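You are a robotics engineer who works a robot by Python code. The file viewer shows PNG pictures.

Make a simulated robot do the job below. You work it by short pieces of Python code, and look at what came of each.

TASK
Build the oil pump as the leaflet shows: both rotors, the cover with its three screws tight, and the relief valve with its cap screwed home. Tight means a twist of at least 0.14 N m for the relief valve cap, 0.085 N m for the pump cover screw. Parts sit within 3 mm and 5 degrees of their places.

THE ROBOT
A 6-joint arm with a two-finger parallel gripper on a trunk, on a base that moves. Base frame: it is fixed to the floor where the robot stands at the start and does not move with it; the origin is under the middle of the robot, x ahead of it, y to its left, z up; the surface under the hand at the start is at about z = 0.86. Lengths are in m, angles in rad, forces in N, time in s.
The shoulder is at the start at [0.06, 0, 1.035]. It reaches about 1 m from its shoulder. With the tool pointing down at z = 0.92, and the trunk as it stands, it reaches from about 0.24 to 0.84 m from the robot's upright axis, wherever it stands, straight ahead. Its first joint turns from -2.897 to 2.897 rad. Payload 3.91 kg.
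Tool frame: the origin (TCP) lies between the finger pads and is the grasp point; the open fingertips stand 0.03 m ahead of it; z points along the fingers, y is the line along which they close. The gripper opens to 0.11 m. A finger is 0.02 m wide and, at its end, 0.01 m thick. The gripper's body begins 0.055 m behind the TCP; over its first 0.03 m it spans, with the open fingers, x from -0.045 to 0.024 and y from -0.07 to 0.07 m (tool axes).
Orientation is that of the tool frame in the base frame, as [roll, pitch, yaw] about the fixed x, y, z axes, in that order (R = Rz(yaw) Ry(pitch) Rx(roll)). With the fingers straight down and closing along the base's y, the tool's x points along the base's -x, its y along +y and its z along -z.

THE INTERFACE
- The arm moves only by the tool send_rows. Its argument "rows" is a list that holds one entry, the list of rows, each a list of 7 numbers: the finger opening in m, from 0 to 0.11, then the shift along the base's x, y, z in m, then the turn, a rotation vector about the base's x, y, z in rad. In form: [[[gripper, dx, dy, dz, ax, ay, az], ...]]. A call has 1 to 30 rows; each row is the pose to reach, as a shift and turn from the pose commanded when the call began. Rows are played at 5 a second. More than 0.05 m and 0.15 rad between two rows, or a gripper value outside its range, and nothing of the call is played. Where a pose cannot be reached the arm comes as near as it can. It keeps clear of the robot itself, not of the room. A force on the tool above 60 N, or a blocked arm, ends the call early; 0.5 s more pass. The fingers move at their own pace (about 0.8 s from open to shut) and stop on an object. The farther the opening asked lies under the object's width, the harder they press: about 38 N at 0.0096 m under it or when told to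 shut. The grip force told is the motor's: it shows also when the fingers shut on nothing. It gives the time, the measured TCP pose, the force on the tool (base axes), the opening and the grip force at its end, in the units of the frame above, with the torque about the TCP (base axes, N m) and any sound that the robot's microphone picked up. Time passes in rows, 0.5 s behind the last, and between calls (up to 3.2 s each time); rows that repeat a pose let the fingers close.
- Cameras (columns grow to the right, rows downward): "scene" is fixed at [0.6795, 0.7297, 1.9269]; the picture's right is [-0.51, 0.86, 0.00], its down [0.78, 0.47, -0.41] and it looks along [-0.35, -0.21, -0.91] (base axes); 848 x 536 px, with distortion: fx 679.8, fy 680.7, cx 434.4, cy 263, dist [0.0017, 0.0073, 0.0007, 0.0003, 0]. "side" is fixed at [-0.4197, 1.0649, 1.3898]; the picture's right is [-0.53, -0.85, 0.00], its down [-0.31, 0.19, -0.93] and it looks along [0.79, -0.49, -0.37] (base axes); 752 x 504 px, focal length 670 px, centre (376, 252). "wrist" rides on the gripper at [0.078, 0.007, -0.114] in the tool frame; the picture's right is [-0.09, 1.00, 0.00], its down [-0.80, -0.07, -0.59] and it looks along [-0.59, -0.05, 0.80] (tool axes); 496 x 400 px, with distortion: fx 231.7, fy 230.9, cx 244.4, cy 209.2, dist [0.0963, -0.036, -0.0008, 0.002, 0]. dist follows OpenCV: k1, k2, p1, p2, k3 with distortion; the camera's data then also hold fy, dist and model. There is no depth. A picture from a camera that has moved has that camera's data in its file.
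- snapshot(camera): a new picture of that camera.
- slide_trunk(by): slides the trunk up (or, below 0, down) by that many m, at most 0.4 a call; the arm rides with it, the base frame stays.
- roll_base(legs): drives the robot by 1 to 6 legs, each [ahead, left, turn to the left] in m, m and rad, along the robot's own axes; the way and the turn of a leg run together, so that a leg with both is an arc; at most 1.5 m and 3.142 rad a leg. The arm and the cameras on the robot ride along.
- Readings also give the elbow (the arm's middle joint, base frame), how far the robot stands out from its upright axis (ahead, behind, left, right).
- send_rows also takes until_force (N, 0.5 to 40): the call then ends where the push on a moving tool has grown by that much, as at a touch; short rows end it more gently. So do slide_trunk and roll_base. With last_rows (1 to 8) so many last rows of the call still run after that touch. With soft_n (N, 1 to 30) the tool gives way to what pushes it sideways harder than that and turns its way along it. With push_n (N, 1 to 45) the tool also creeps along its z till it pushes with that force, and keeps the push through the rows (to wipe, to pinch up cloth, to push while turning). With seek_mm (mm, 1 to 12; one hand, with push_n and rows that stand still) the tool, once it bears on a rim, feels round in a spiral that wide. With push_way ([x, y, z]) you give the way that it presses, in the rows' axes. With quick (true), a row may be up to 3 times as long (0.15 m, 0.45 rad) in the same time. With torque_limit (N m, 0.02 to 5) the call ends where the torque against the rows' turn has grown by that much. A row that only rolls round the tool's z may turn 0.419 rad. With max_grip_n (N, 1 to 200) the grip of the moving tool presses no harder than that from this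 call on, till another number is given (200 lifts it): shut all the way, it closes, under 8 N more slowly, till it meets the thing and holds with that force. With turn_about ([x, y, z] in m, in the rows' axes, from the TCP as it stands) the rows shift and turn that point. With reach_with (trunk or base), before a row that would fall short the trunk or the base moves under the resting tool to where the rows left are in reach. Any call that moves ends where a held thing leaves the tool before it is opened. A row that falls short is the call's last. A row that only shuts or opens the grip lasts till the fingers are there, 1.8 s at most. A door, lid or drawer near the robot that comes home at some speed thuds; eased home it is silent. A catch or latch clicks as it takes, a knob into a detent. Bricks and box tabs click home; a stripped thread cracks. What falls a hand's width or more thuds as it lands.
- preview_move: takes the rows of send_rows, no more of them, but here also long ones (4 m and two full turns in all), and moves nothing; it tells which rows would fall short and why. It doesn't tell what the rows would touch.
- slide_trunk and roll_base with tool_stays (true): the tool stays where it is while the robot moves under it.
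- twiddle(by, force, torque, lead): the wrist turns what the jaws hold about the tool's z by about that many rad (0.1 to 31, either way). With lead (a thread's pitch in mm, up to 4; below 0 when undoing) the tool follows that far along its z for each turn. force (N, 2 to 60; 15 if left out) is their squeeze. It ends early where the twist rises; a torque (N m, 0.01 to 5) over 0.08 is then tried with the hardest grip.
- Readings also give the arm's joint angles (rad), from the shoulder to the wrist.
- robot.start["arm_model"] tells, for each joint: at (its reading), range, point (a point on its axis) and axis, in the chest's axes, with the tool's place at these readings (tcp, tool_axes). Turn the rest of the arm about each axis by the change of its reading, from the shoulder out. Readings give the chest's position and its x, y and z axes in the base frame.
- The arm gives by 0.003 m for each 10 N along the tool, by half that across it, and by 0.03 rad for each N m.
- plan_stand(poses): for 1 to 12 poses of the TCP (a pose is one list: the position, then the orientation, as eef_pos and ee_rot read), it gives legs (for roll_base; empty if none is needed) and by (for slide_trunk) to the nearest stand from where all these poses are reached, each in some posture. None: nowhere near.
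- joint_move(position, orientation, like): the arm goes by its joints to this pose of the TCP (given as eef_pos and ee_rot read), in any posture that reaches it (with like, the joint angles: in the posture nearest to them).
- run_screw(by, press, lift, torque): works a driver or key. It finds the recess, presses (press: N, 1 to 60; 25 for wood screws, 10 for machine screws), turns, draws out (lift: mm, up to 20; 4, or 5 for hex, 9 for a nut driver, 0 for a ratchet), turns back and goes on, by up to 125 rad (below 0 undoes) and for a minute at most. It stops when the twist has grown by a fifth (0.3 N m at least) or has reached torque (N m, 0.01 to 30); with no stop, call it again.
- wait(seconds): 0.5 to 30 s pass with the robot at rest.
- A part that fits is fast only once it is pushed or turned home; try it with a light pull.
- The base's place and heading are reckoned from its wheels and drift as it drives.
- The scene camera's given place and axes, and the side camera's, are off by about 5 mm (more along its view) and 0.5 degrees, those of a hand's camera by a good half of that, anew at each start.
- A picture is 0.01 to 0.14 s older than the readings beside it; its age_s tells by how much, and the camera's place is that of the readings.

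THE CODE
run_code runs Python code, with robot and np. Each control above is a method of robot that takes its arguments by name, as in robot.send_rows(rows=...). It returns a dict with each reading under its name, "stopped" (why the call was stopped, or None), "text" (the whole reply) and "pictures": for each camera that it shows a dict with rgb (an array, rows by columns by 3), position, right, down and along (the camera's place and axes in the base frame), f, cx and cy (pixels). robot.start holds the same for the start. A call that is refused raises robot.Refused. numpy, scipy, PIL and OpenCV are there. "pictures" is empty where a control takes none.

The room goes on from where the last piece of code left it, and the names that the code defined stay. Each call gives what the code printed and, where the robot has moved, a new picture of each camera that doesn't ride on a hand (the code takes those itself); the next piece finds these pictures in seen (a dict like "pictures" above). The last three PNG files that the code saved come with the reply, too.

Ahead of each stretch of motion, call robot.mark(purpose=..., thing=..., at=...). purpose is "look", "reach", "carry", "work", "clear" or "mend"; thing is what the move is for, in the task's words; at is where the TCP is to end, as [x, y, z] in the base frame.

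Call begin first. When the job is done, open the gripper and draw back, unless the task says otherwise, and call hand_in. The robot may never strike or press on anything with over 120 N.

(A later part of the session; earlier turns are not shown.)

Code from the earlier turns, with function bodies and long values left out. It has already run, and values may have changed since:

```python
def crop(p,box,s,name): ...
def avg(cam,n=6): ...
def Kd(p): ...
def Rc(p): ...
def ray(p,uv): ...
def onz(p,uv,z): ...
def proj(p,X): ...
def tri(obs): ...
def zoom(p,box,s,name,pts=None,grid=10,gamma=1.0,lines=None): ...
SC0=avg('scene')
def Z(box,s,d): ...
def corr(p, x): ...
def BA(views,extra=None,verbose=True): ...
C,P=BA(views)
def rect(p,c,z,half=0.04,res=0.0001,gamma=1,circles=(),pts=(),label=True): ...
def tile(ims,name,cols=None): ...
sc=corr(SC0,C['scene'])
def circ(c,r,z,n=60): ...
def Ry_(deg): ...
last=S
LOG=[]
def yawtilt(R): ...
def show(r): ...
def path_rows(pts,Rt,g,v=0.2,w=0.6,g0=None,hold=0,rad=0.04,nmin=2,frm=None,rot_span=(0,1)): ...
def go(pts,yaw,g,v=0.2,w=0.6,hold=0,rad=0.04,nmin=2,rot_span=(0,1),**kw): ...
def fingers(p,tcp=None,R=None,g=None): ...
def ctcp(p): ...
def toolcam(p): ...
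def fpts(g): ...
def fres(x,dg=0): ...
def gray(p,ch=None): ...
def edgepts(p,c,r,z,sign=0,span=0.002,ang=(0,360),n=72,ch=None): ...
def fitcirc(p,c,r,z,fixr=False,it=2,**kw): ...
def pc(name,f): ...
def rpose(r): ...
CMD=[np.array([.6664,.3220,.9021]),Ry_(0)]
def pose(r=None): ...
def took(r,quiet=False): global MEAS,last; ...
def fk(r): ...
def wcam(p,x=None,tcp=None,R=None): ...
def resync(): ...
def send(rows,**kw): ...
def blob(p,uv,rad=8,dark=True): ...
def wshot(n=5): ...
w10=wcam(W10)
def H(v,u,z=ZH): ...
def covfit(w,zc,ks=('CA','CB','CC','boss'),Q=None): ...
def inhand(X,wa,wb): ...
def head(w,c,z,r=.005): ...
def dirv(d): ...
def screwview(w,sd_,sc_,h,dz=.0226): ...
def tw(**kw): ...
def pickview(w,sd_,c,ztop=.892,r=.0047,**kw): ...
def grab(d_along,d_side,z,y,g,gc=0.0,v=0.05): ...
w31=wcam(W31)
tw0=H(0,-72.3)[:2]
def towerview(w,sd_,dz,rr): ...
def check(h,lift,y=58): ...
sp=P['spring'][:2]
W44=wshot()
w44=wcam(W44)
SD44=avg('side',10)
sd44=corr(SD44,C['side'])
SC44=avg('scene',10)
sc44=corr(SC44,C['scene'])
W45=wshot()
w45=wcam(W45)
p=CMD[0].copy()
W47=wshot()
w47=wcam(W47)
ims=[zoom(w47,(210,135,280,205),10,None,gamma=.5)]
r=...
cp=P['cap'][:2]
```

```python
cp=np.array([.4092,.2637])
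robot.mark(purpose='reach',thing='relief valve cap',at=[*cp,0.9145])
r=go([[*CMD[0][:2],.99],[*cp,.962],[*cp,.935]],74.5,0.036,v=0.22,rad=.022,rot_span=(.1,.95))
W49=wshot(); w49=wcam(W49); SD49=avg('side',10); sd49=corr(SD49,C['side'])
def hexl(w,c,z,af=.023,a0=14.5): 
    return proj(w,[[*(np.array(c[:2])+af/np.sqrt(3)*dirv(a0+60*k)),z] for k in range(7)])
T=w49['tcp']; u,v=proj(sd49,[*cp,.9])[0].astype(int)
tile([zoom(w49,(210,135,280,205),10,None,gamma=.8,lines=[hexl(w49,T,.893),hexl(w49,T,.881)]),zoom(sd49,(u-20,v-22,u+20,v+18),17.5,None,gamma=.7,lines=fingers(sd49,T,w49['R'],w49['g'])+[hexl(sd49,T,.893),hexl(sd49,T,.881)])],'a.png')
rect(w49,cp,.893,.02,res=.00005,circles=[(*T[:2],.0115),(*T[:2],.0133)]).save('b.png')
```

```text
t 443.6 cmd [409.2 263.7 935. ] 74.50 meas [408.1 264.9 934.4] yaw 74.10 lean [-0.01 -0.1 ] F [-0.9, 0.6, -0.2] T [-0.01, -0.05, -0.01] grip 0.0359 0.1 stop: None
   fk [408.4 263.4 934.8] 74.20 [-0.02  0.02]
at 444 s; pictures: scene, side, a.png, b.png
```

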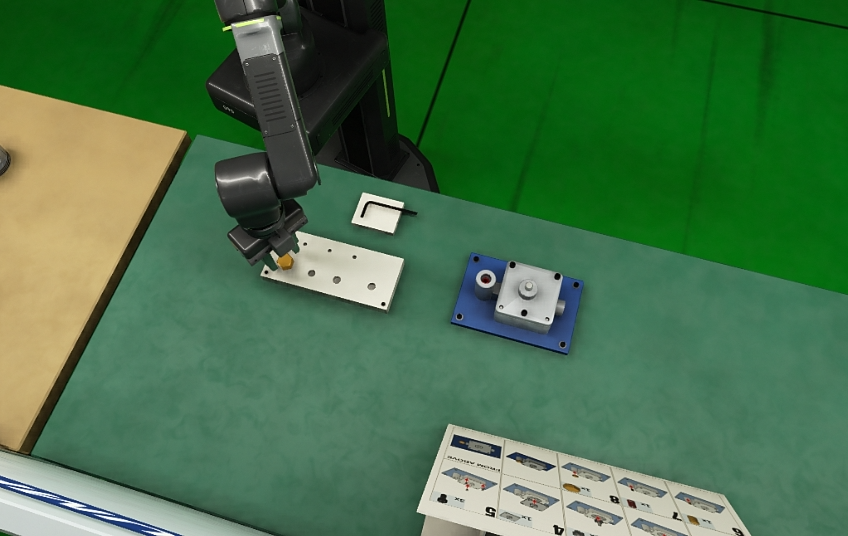

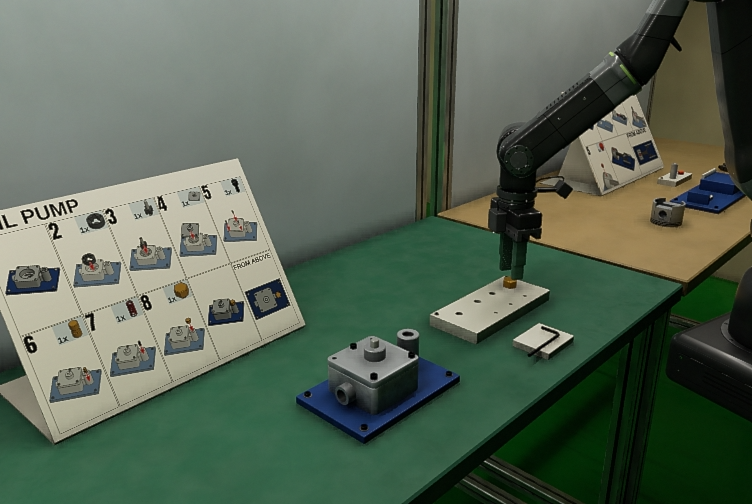

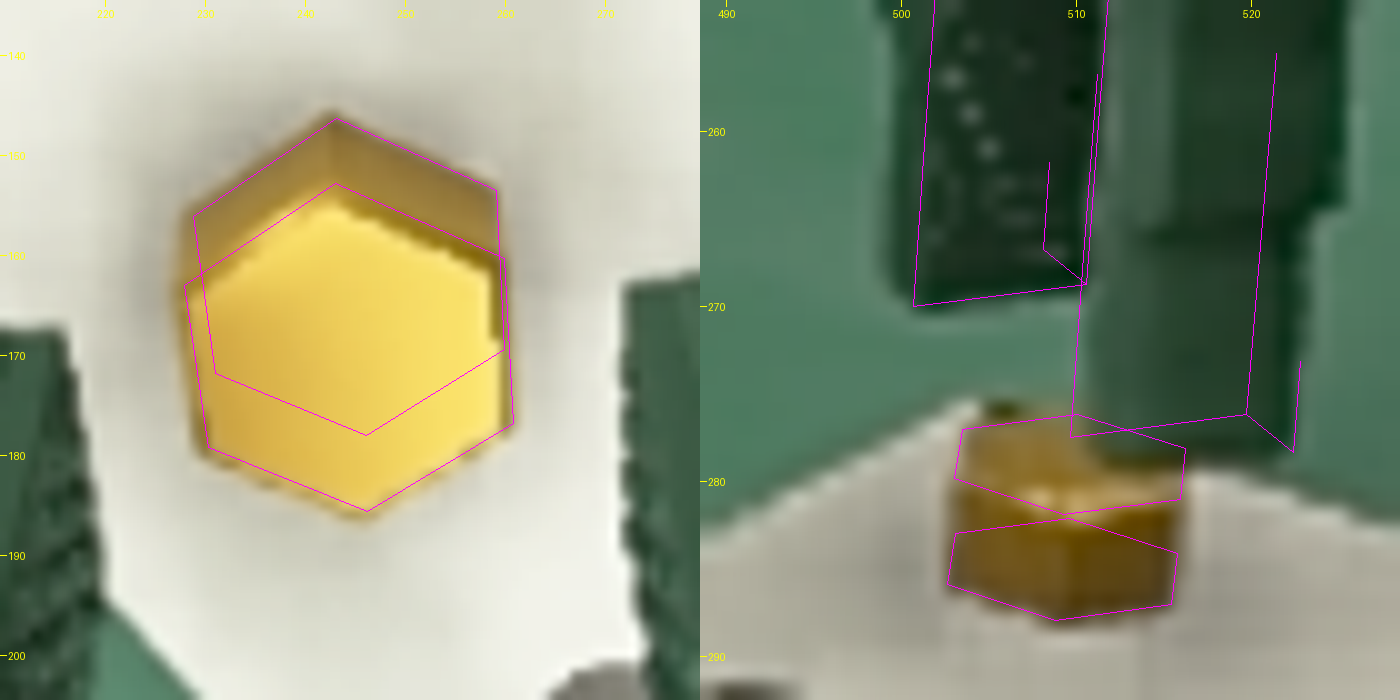

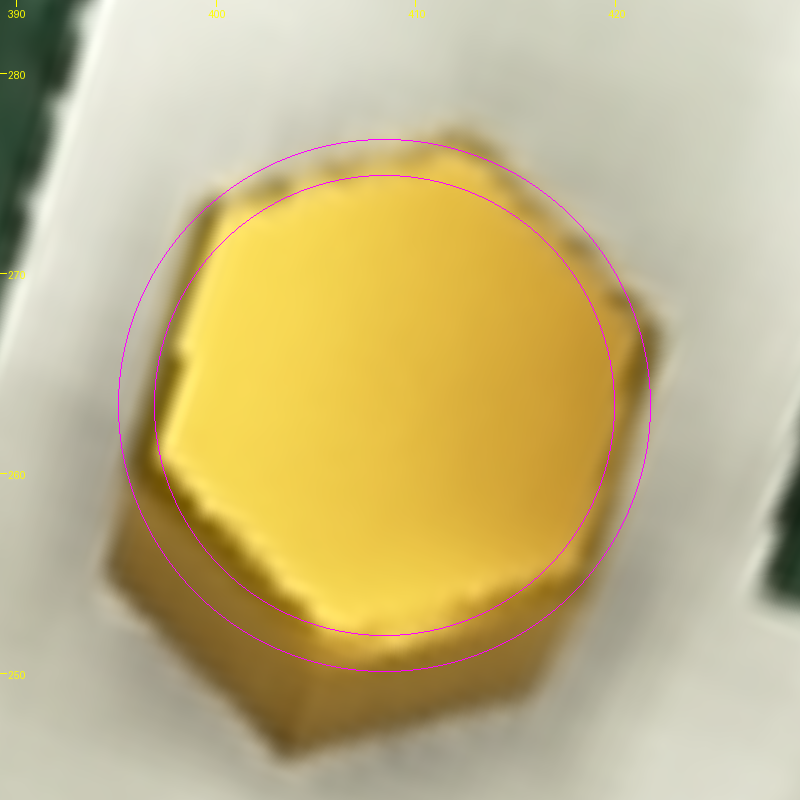

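```python
CMD[1]=Ry_(74.2)
r=grab(.1,-.35,.915,74.5,.036)
W50=wshot(); w50=wcam(W50); T=w50['tcp']
zoom(w50,(205,140,285,210),10,'c.png',gamma=.7,lines=[hexl(w50,T,.8925,.024),hexl(w50,T,.8805,.024)])
if 0.021<r['grip_width']<0.0255:
    p=CMD[0].copy(); t=tw0
    robot.mark(purpose='carry',thing='relief valve cap',at=[*t,0.97])
    r=go([[p[0],p[1],.975],[*t,1.008],[*t,.983]],58,0.0,v=0.14,rad=.028,rot_span=(.1,.95))
    W51=wshot(); w51=wcam(W51); SD51=avg('side',10); sd51=corr(SD51,C['side'])
    T=w51['tcp']; dz=w50['tcp'][2]-.8925; y=yawtilt(w51['R'])[0]; u,v=proj(sd51,[*tw0,.94])[0].astype(int)
    f=fitcirc(w51,tw0,.0152,.930,sign=-1,it=3,ang=(y+110,y+250),fixr=True); pc('tower',f)
    d=f[0]-(T+w51['R']@[0,0,.04]); print('along/side',np.round([d[:2]@dirv(y)*1e3,d[:2]@dirv(y+90)*1e3],2))
    tile([zoom(w51,(210,135,280,205),10,None,gamma=.7,lines=[hexl(w51,T,T[2]-dz,.024,y),hexl(w51,T,T[2]-dz-.012,.024,y),proj(w51,circ(f[0],f[1],.93))]),zoom(sd51,(u-20,v-22,u+20,v+18),17.5,None,gamma=.7,pts=proj(sd51,[[*tw0,.93+z] for z in np.arange(0,.035,.005)]))],'a.png')
```

```text
t 444.8 cmd [409.6 263.7 915.2] 74.50 meas [408.9 264.2 913.7] yaw 74.61 lean [-0.19 -0.19] F [0.7, 0.4, 0.8] T [0.0, 0.02, 0.0] grip 0.0263 38.3 stop: None
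   > mean force: [-0.05, -0.13, -0.41]
   fk [410.  263.9 915.1] 74.60 [-0.1  -0.06]
at 445 s; pictures: scene, side, c.png
```

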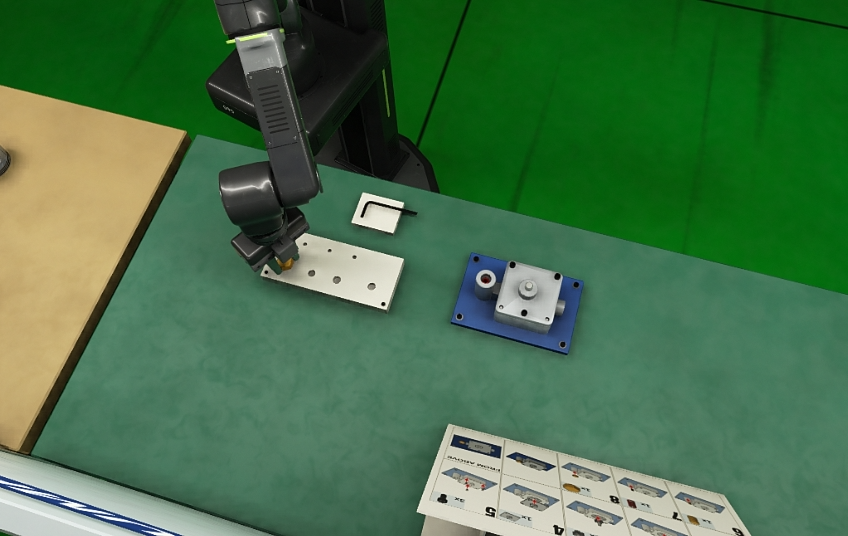

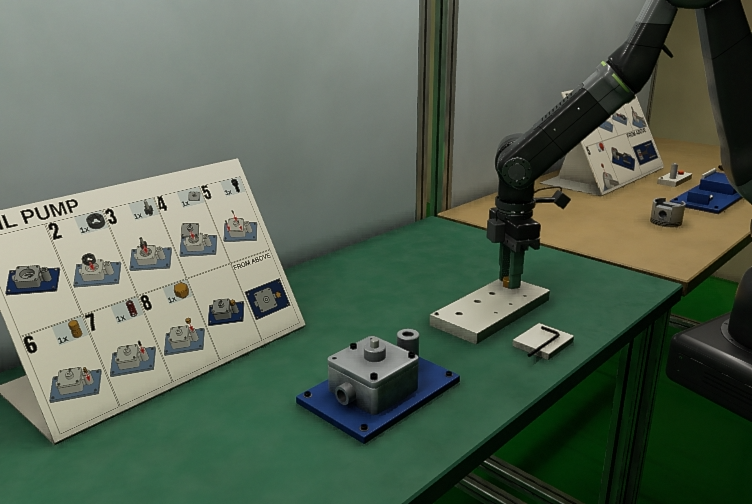

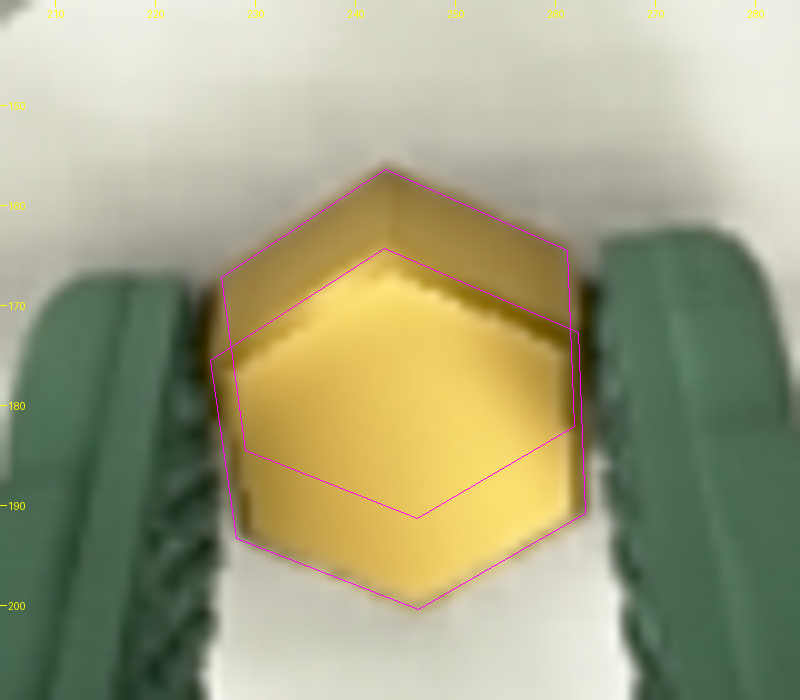

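```python
p=CMD[0].copy(); t=tw0
robot.mark(purpose='carry',thing='relief valve cap',at=[*t,0.97])
r=go([[p[0],p[1],.955],[.31,.505,.995],[*t,.998],[*t,.981]],58,0.0,v=0.11,rad=.022,rot_span=(.1,.95))
W51=wshot(); w51=wcam(W51); SD51=avg('side',10); sd51=corr(SD51,C['side'])
dzc=w50['tcp'][2]-.8925
def capview(w,sd_):
    T=w['tcp']; y=yawtilt(w['R'])[0]; u,v=proj(sd_,[*tw0,.94])[0].astype(int)
    tile([zoom(w,(210,135,280,205),10,None,gamma=.7,lines=[hexl(w,T,T[2]-dzc,.024,y),hexl(w,T,T[2]-dzc-.012,.024,y),proj(w,circ(T,.0152,.93))]),zoom(sd_,(u-20,v-22,u+20,v+18),17.5,None,gamma=.7,pts=proj(sd_,[[*tw0,.93+z] for z in np.arange(0,.035,.005)]))],'a.png')
capview(w51,sd51)
f=fitcirc(w51,tw0,.0152,.930,sign=-1,it=3,ang=(58+110,58+250),fixr=True); pc('tower',f)
d=f[0]-(w51['tcp']+w51['R']@[0,0,.04]); print('along/side',np.round([d[:2]@dirv(58)*1e3,d[:2]@dirv(148)*1e3],2))
```

```text
t 449.9 cmd [281.2 577.4 981. ] 58.00 meas [280.5 578.7 980.2] yaw 58.25 lean [-0.17  0.02] F [0.7, 0.4, -0.6] T [0.0, 0.01, 0.04] grip 0.0263 37.8 stop: None
   fk [280.4 578.3 980.9] 58.39 [-0.13  0.12]
tower [280.06 577.01 930.  ] r 15.20 res 0.10 70
along/side [-1.34 -0.5 ]
at 450 s; pictures: scene, side, a.png
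```

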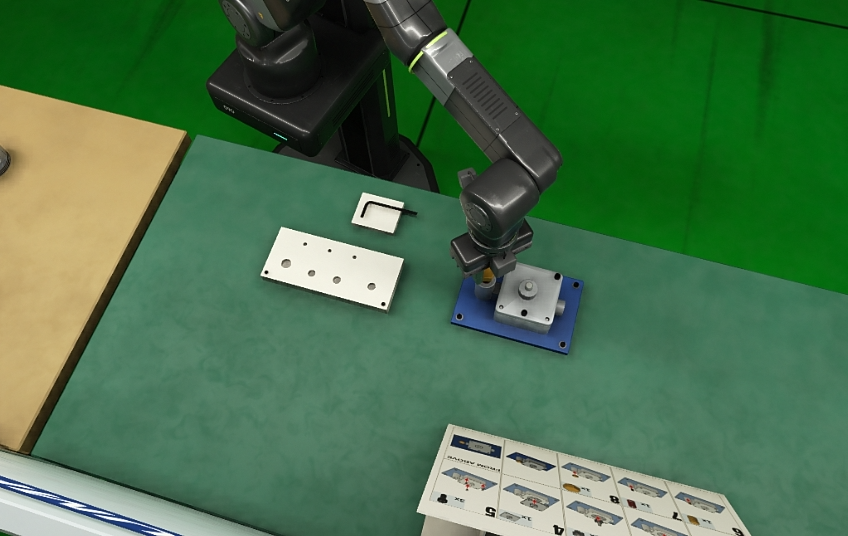

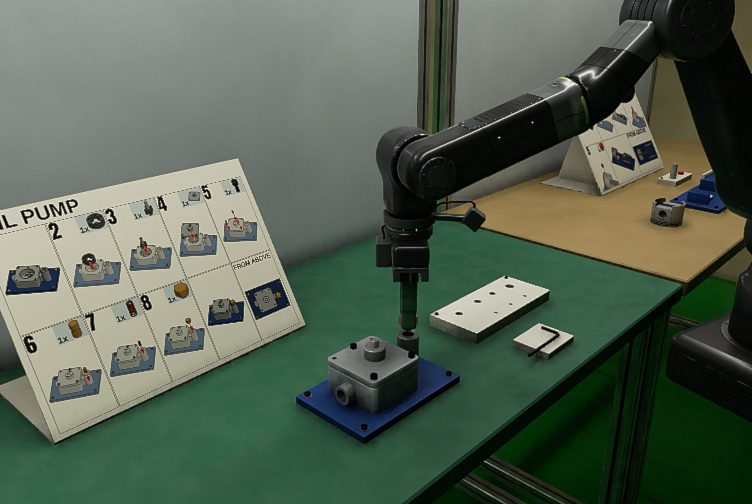

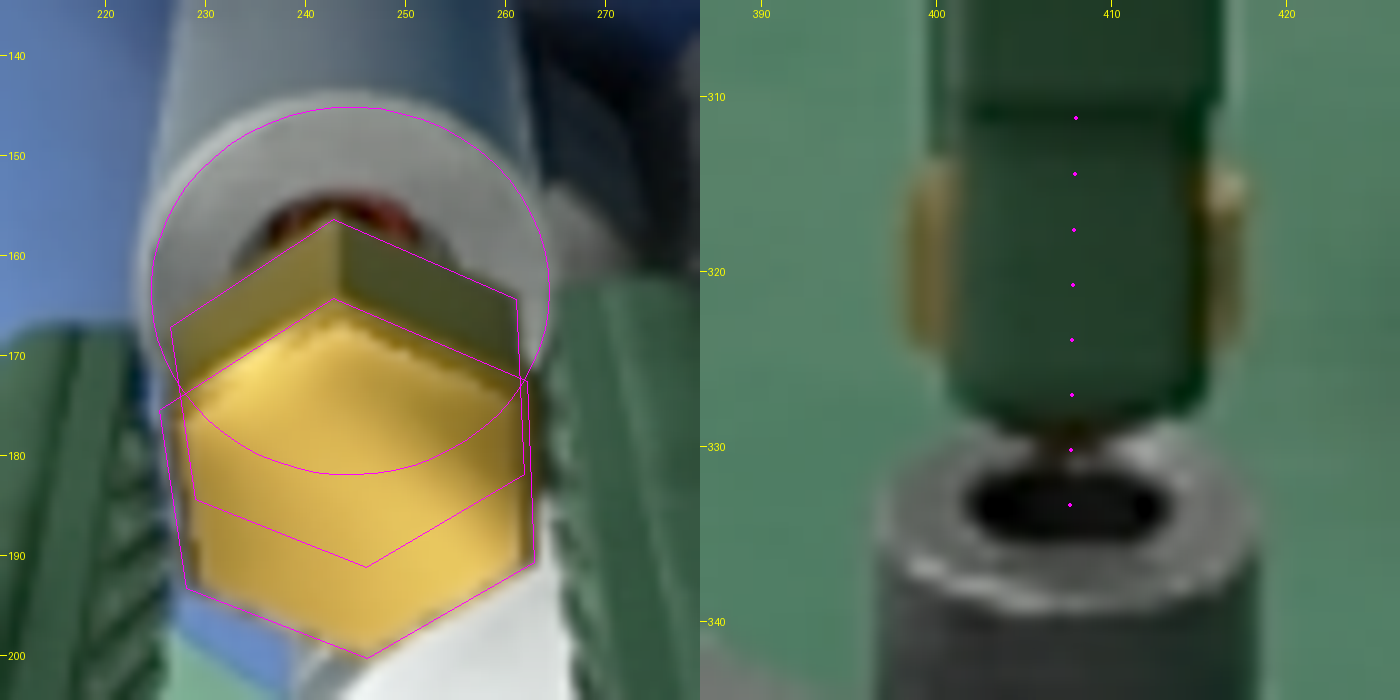

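```python
p=CMD[0].copy(); p[:2]+=-0.00055*dirv(148)-0.0003*dirv(58)
r=go([[p[0],p[1],.977],[p[0],p[1],.963]],58,0.0,v=0.012,rad=.003,until_force=3)
W52=wshot(); w52=wcam(W52); SD52=avg('side',10); sd52=corr(SD52,C['side'])
capview(w52,sd52)
```

```text
t 452.1 cmd [281.5 576.9 963. ] 58.00 meas [280.8 578.3 968.5] yaw 58.27 lean [-0.18  0.07] F [0.2, 1.5, -1.0] T [0.05, -0.02, -0.02] grip 0.0263 37.8 stop: stopped in row 8: the force on the tool changed by as much as was asked; the commanded pose now lies on the row's line, as far along as the tool got
   > stopped in row 8: the force on the tool changed by as much as was asked; the commanded pose now lies on the row's line, as far along as the tool got
   fk [281.4 577.5 969.8] 58.32 [-0.13  0.11]
   resync [281.2 577.7 969.4]
at 452 s; pictures: scene, side, a.png
```

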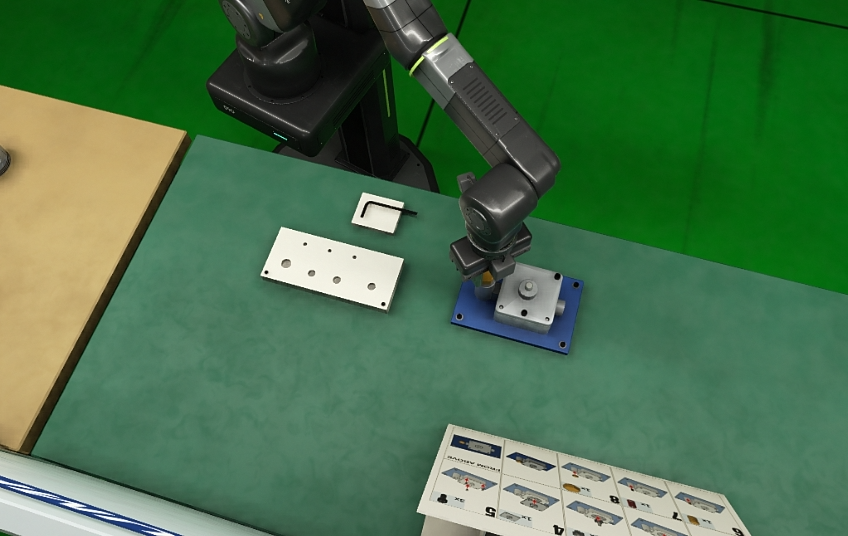

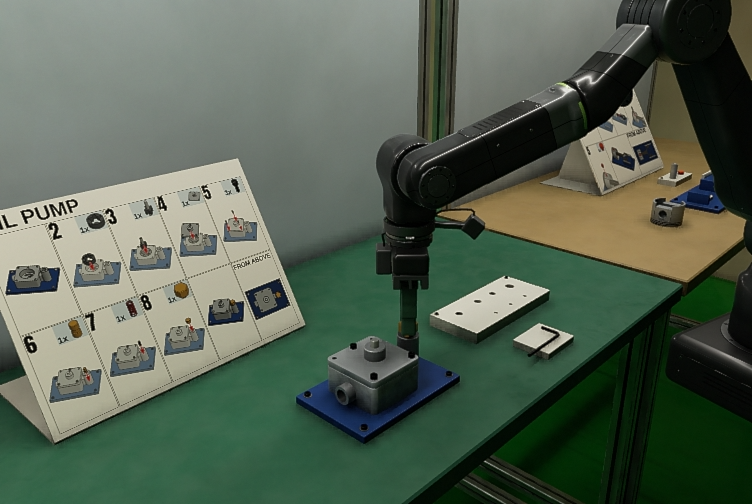

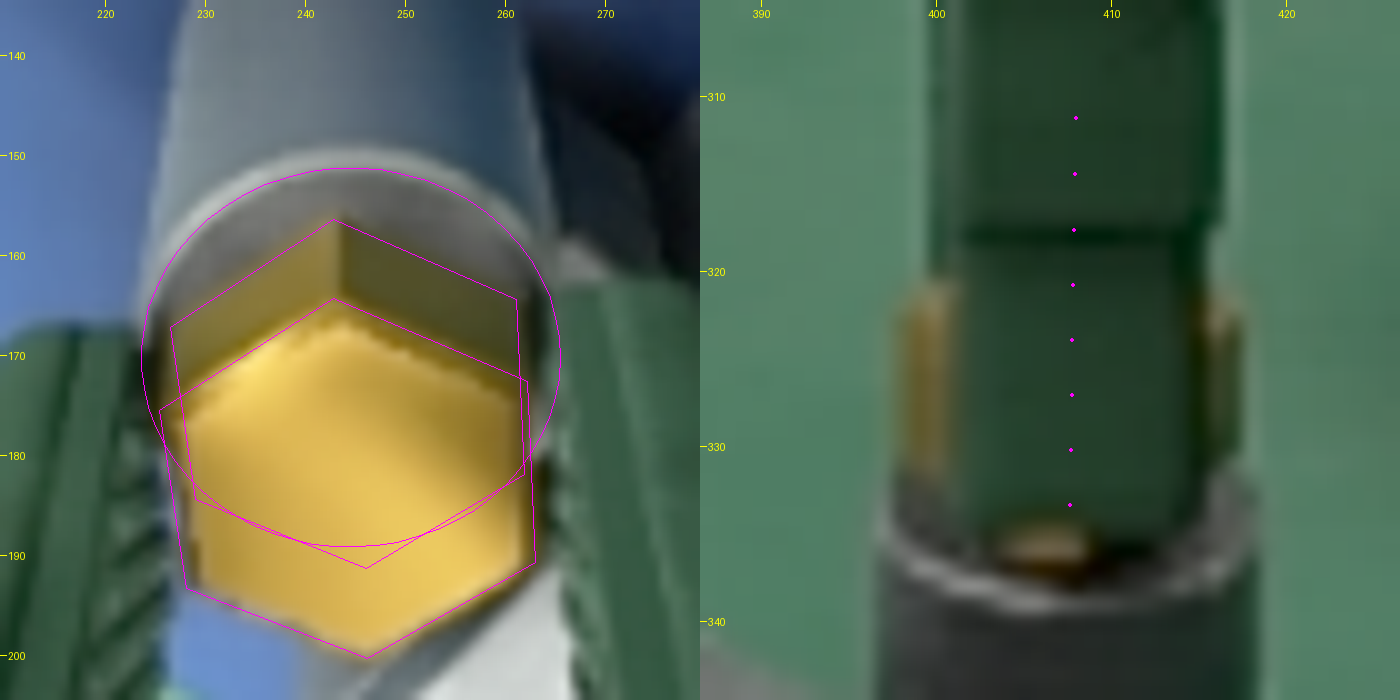

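```python
robot.mark(purpose='work',thing='relief valve cap',at=[*tw0,.965])
r=tw(by=28,lead=1.5,force=15,torque=0.2)
W53=wshot(); w53=wcam(W53); SD53=avg('side',10); sd53=corr(SD53,C['side'])
capview(w53,sd53)
```

```text
t 504.9 cmd [281.2 577.7 969.4] 58.30 meas [281.4 576.4 964.5] yaw 99.13 lean [ 0.01 -0.13] F [-0.6, 0.7, 0.1] T [-0.01, 0.07, -0.02] grip 0.0414 0.1 stop: the twist at the wrist rose to the torque asked for
   > mean force: [0.03, 1.02, -0.76]
   > fingers rolled: 19.181
   > strokes: 9
   > stopped: the twist at the wrist rose to the torque asked for
   fk [280.9 576.4 966.3] 99.17 [ 0.12 -0.  ] [-1.311, 0.869, 0.0, 1.079, -0.002, 1.192, -0.419]
at 505 s; pictures: scene, side, a.png
```

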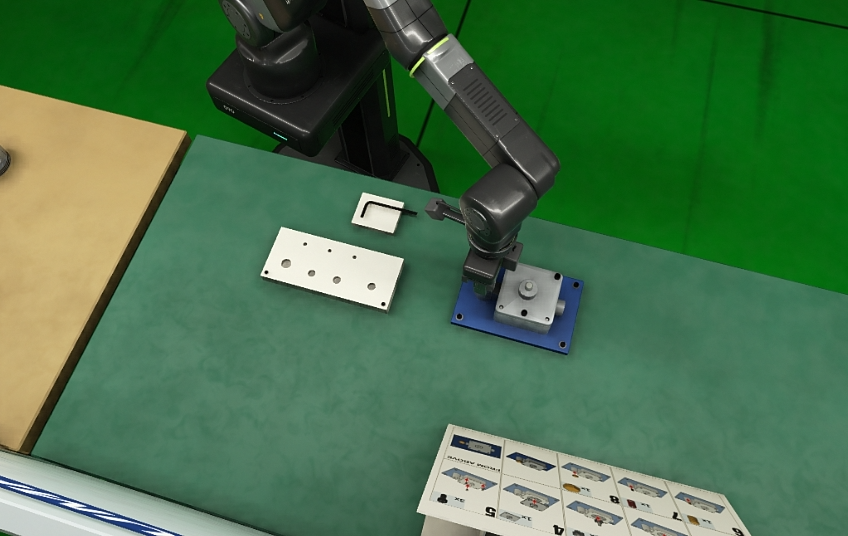

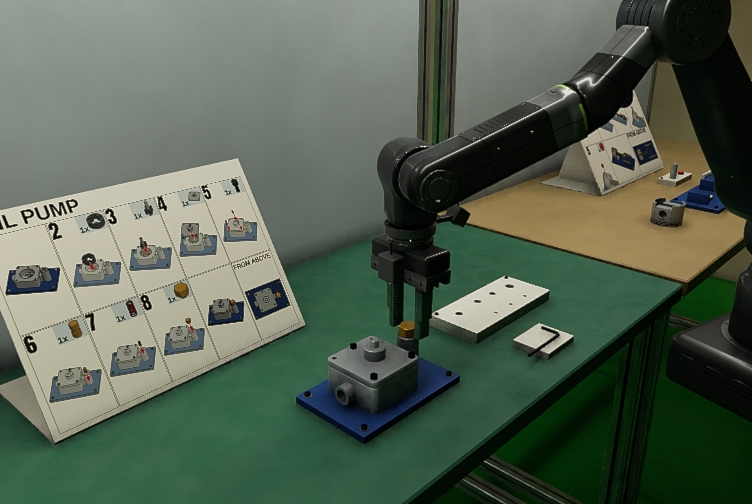

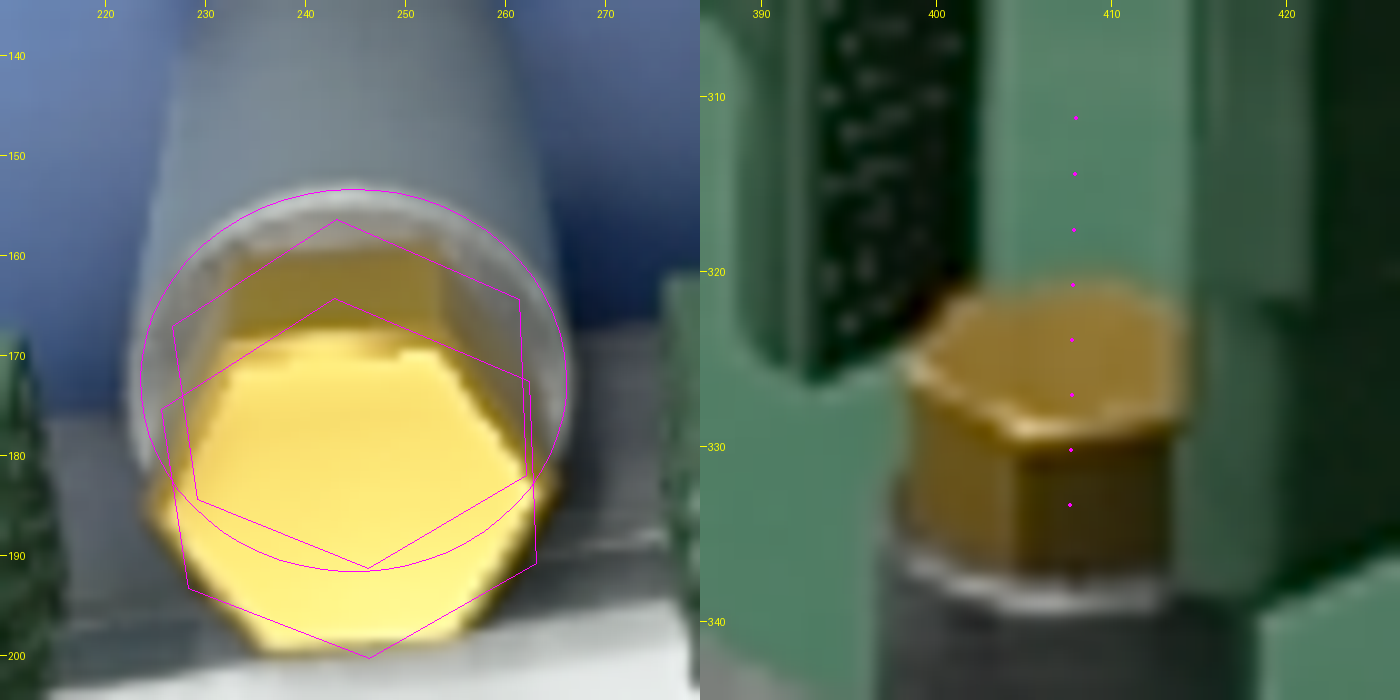

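```python
end=[.26,.50,1.13]
robot.mark(purpose='clear',thing='oil pump',at=end)
r=go([[*CMD[0][:2],1.04],end],None,0.08,v=0.2,rad=.04)
SDf=avg('side',10); SCf=avg('scene',10); sdf=corr(SDf,C['side']); scf=corr(SCf,C['scene'])
zoom(sdf,(315,305,435,415),10,'a.png',gamma=.7,pts=proj(sdf,[[*tw0,.930],[*tw0,.9425]]))
zoom(scf,(440,240,600,365),8,'b.png')
tile([zoom(s_,(240,180,440,320),3.5,None,grid=0) for s_ in(SC0,SCf)],'c.png')
print([l['text'] for l in LOG if 'sound' in l['text'] or 'crack' in l['text'] or 'thud' in l['text']])
```

```text
t 506.7 cmd [ 260.  500. 1130.] 99.15 meas [ 260.   501.4 1129.8] yaw 99.18 lean [ 0.08 -0.1 ] F [-0.6, -0.1, -0.1] T [-0.01, -0.01, 0.0] grip 0.0802 0.1 stop: None
   fk [ 260.5  501.7 1130.7] 99.19 [0.15 0.08]
[]
at 507 s; pictures: scene, side, a.png, b.png, c.png
```

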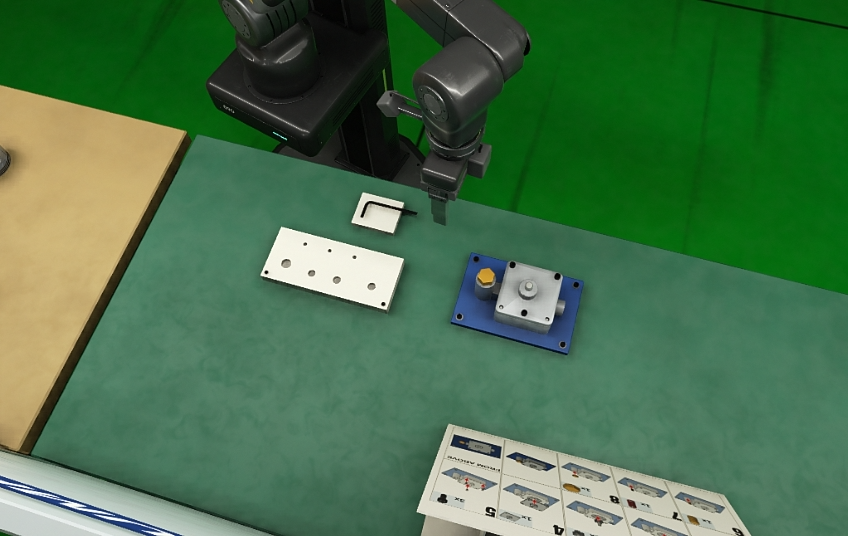

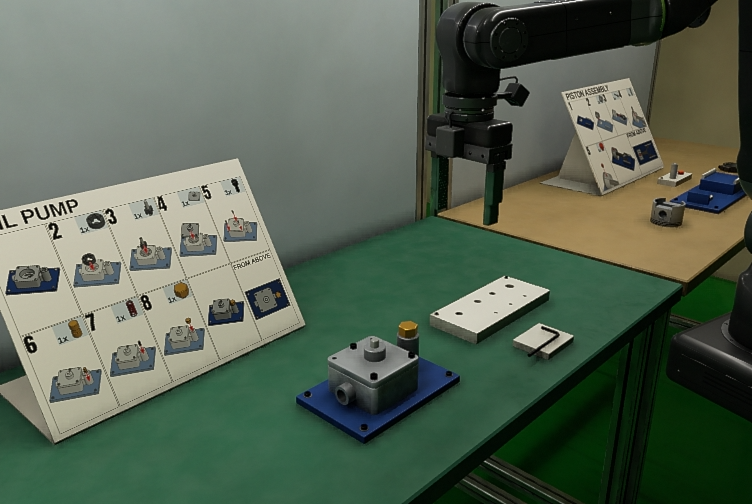

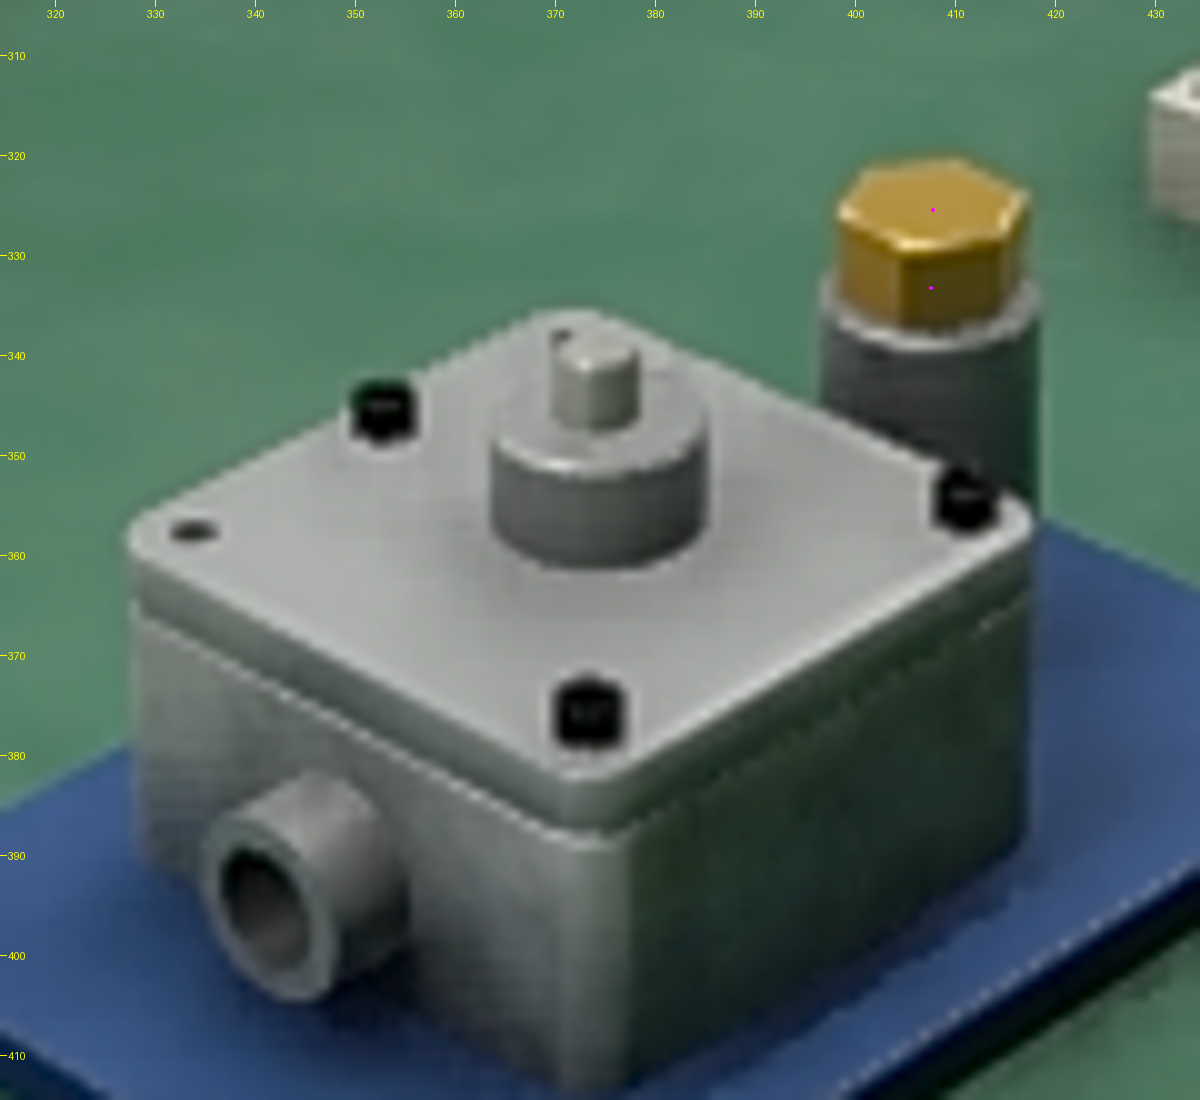

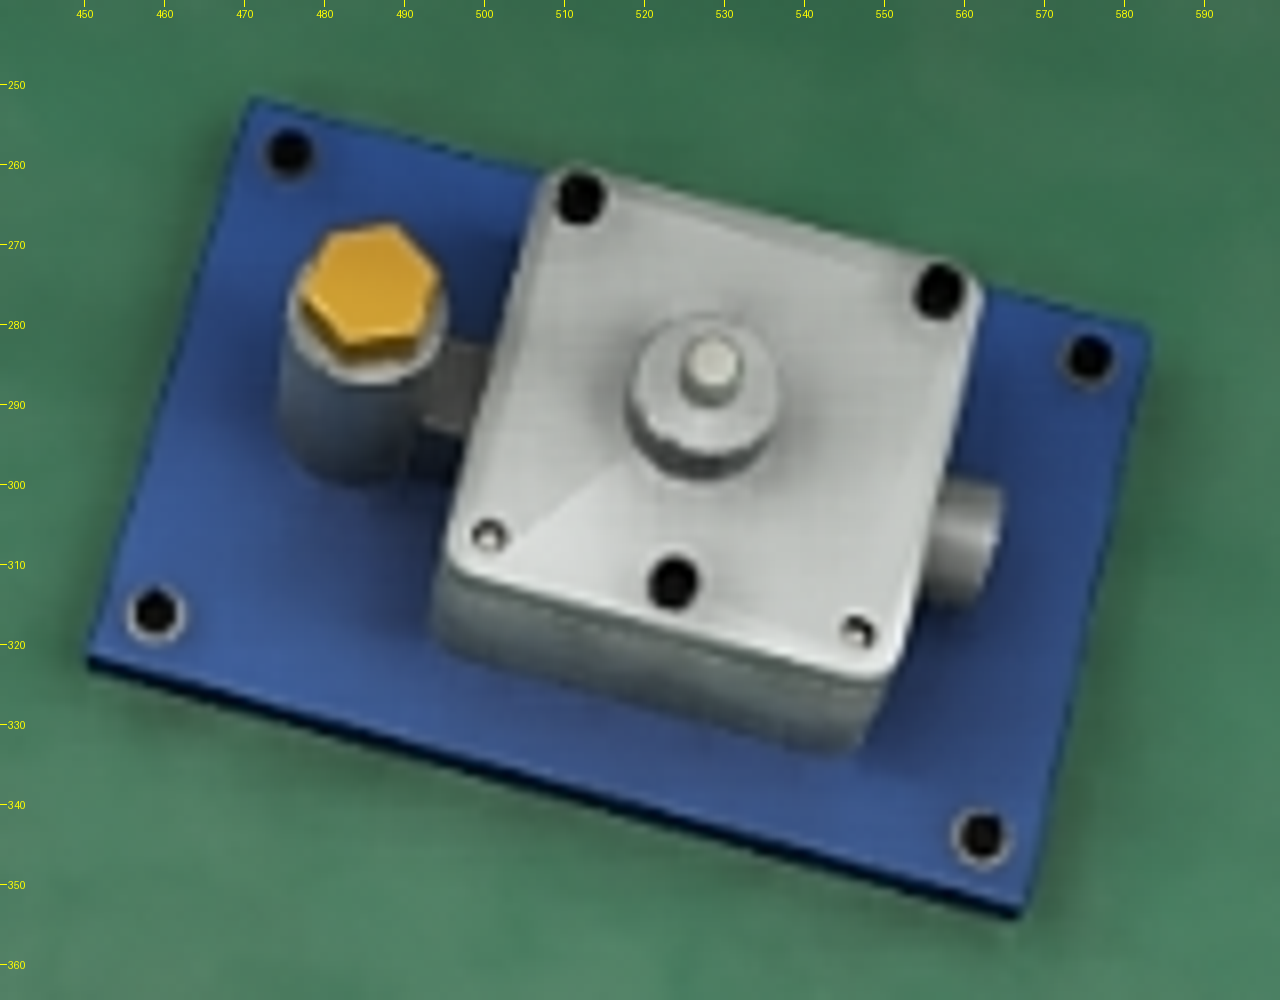

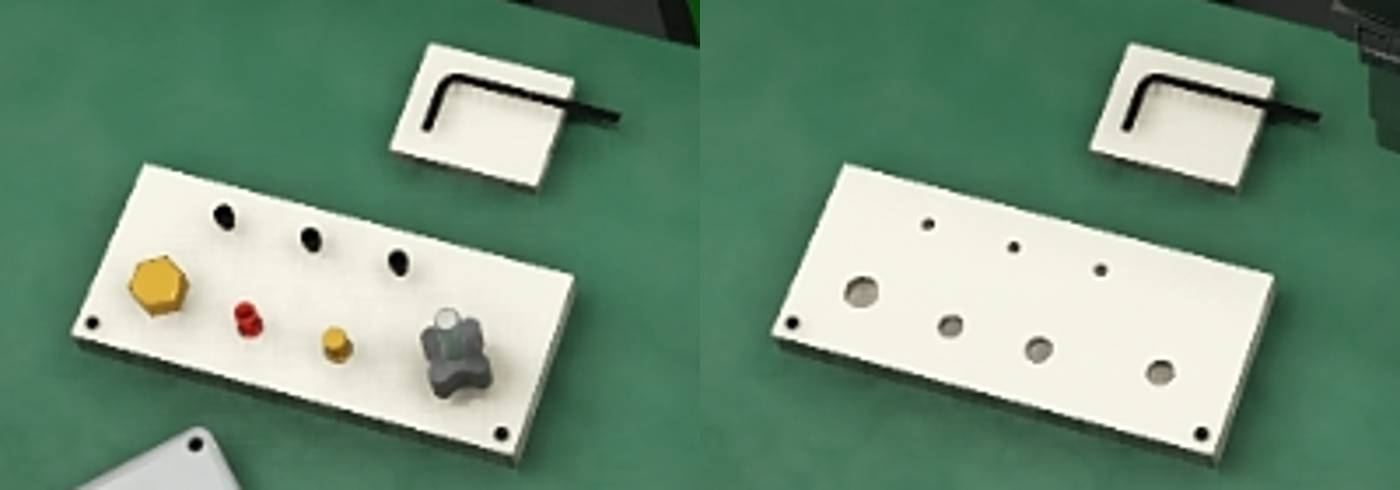

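Request:
hand_in()

```text
Handed in.
```

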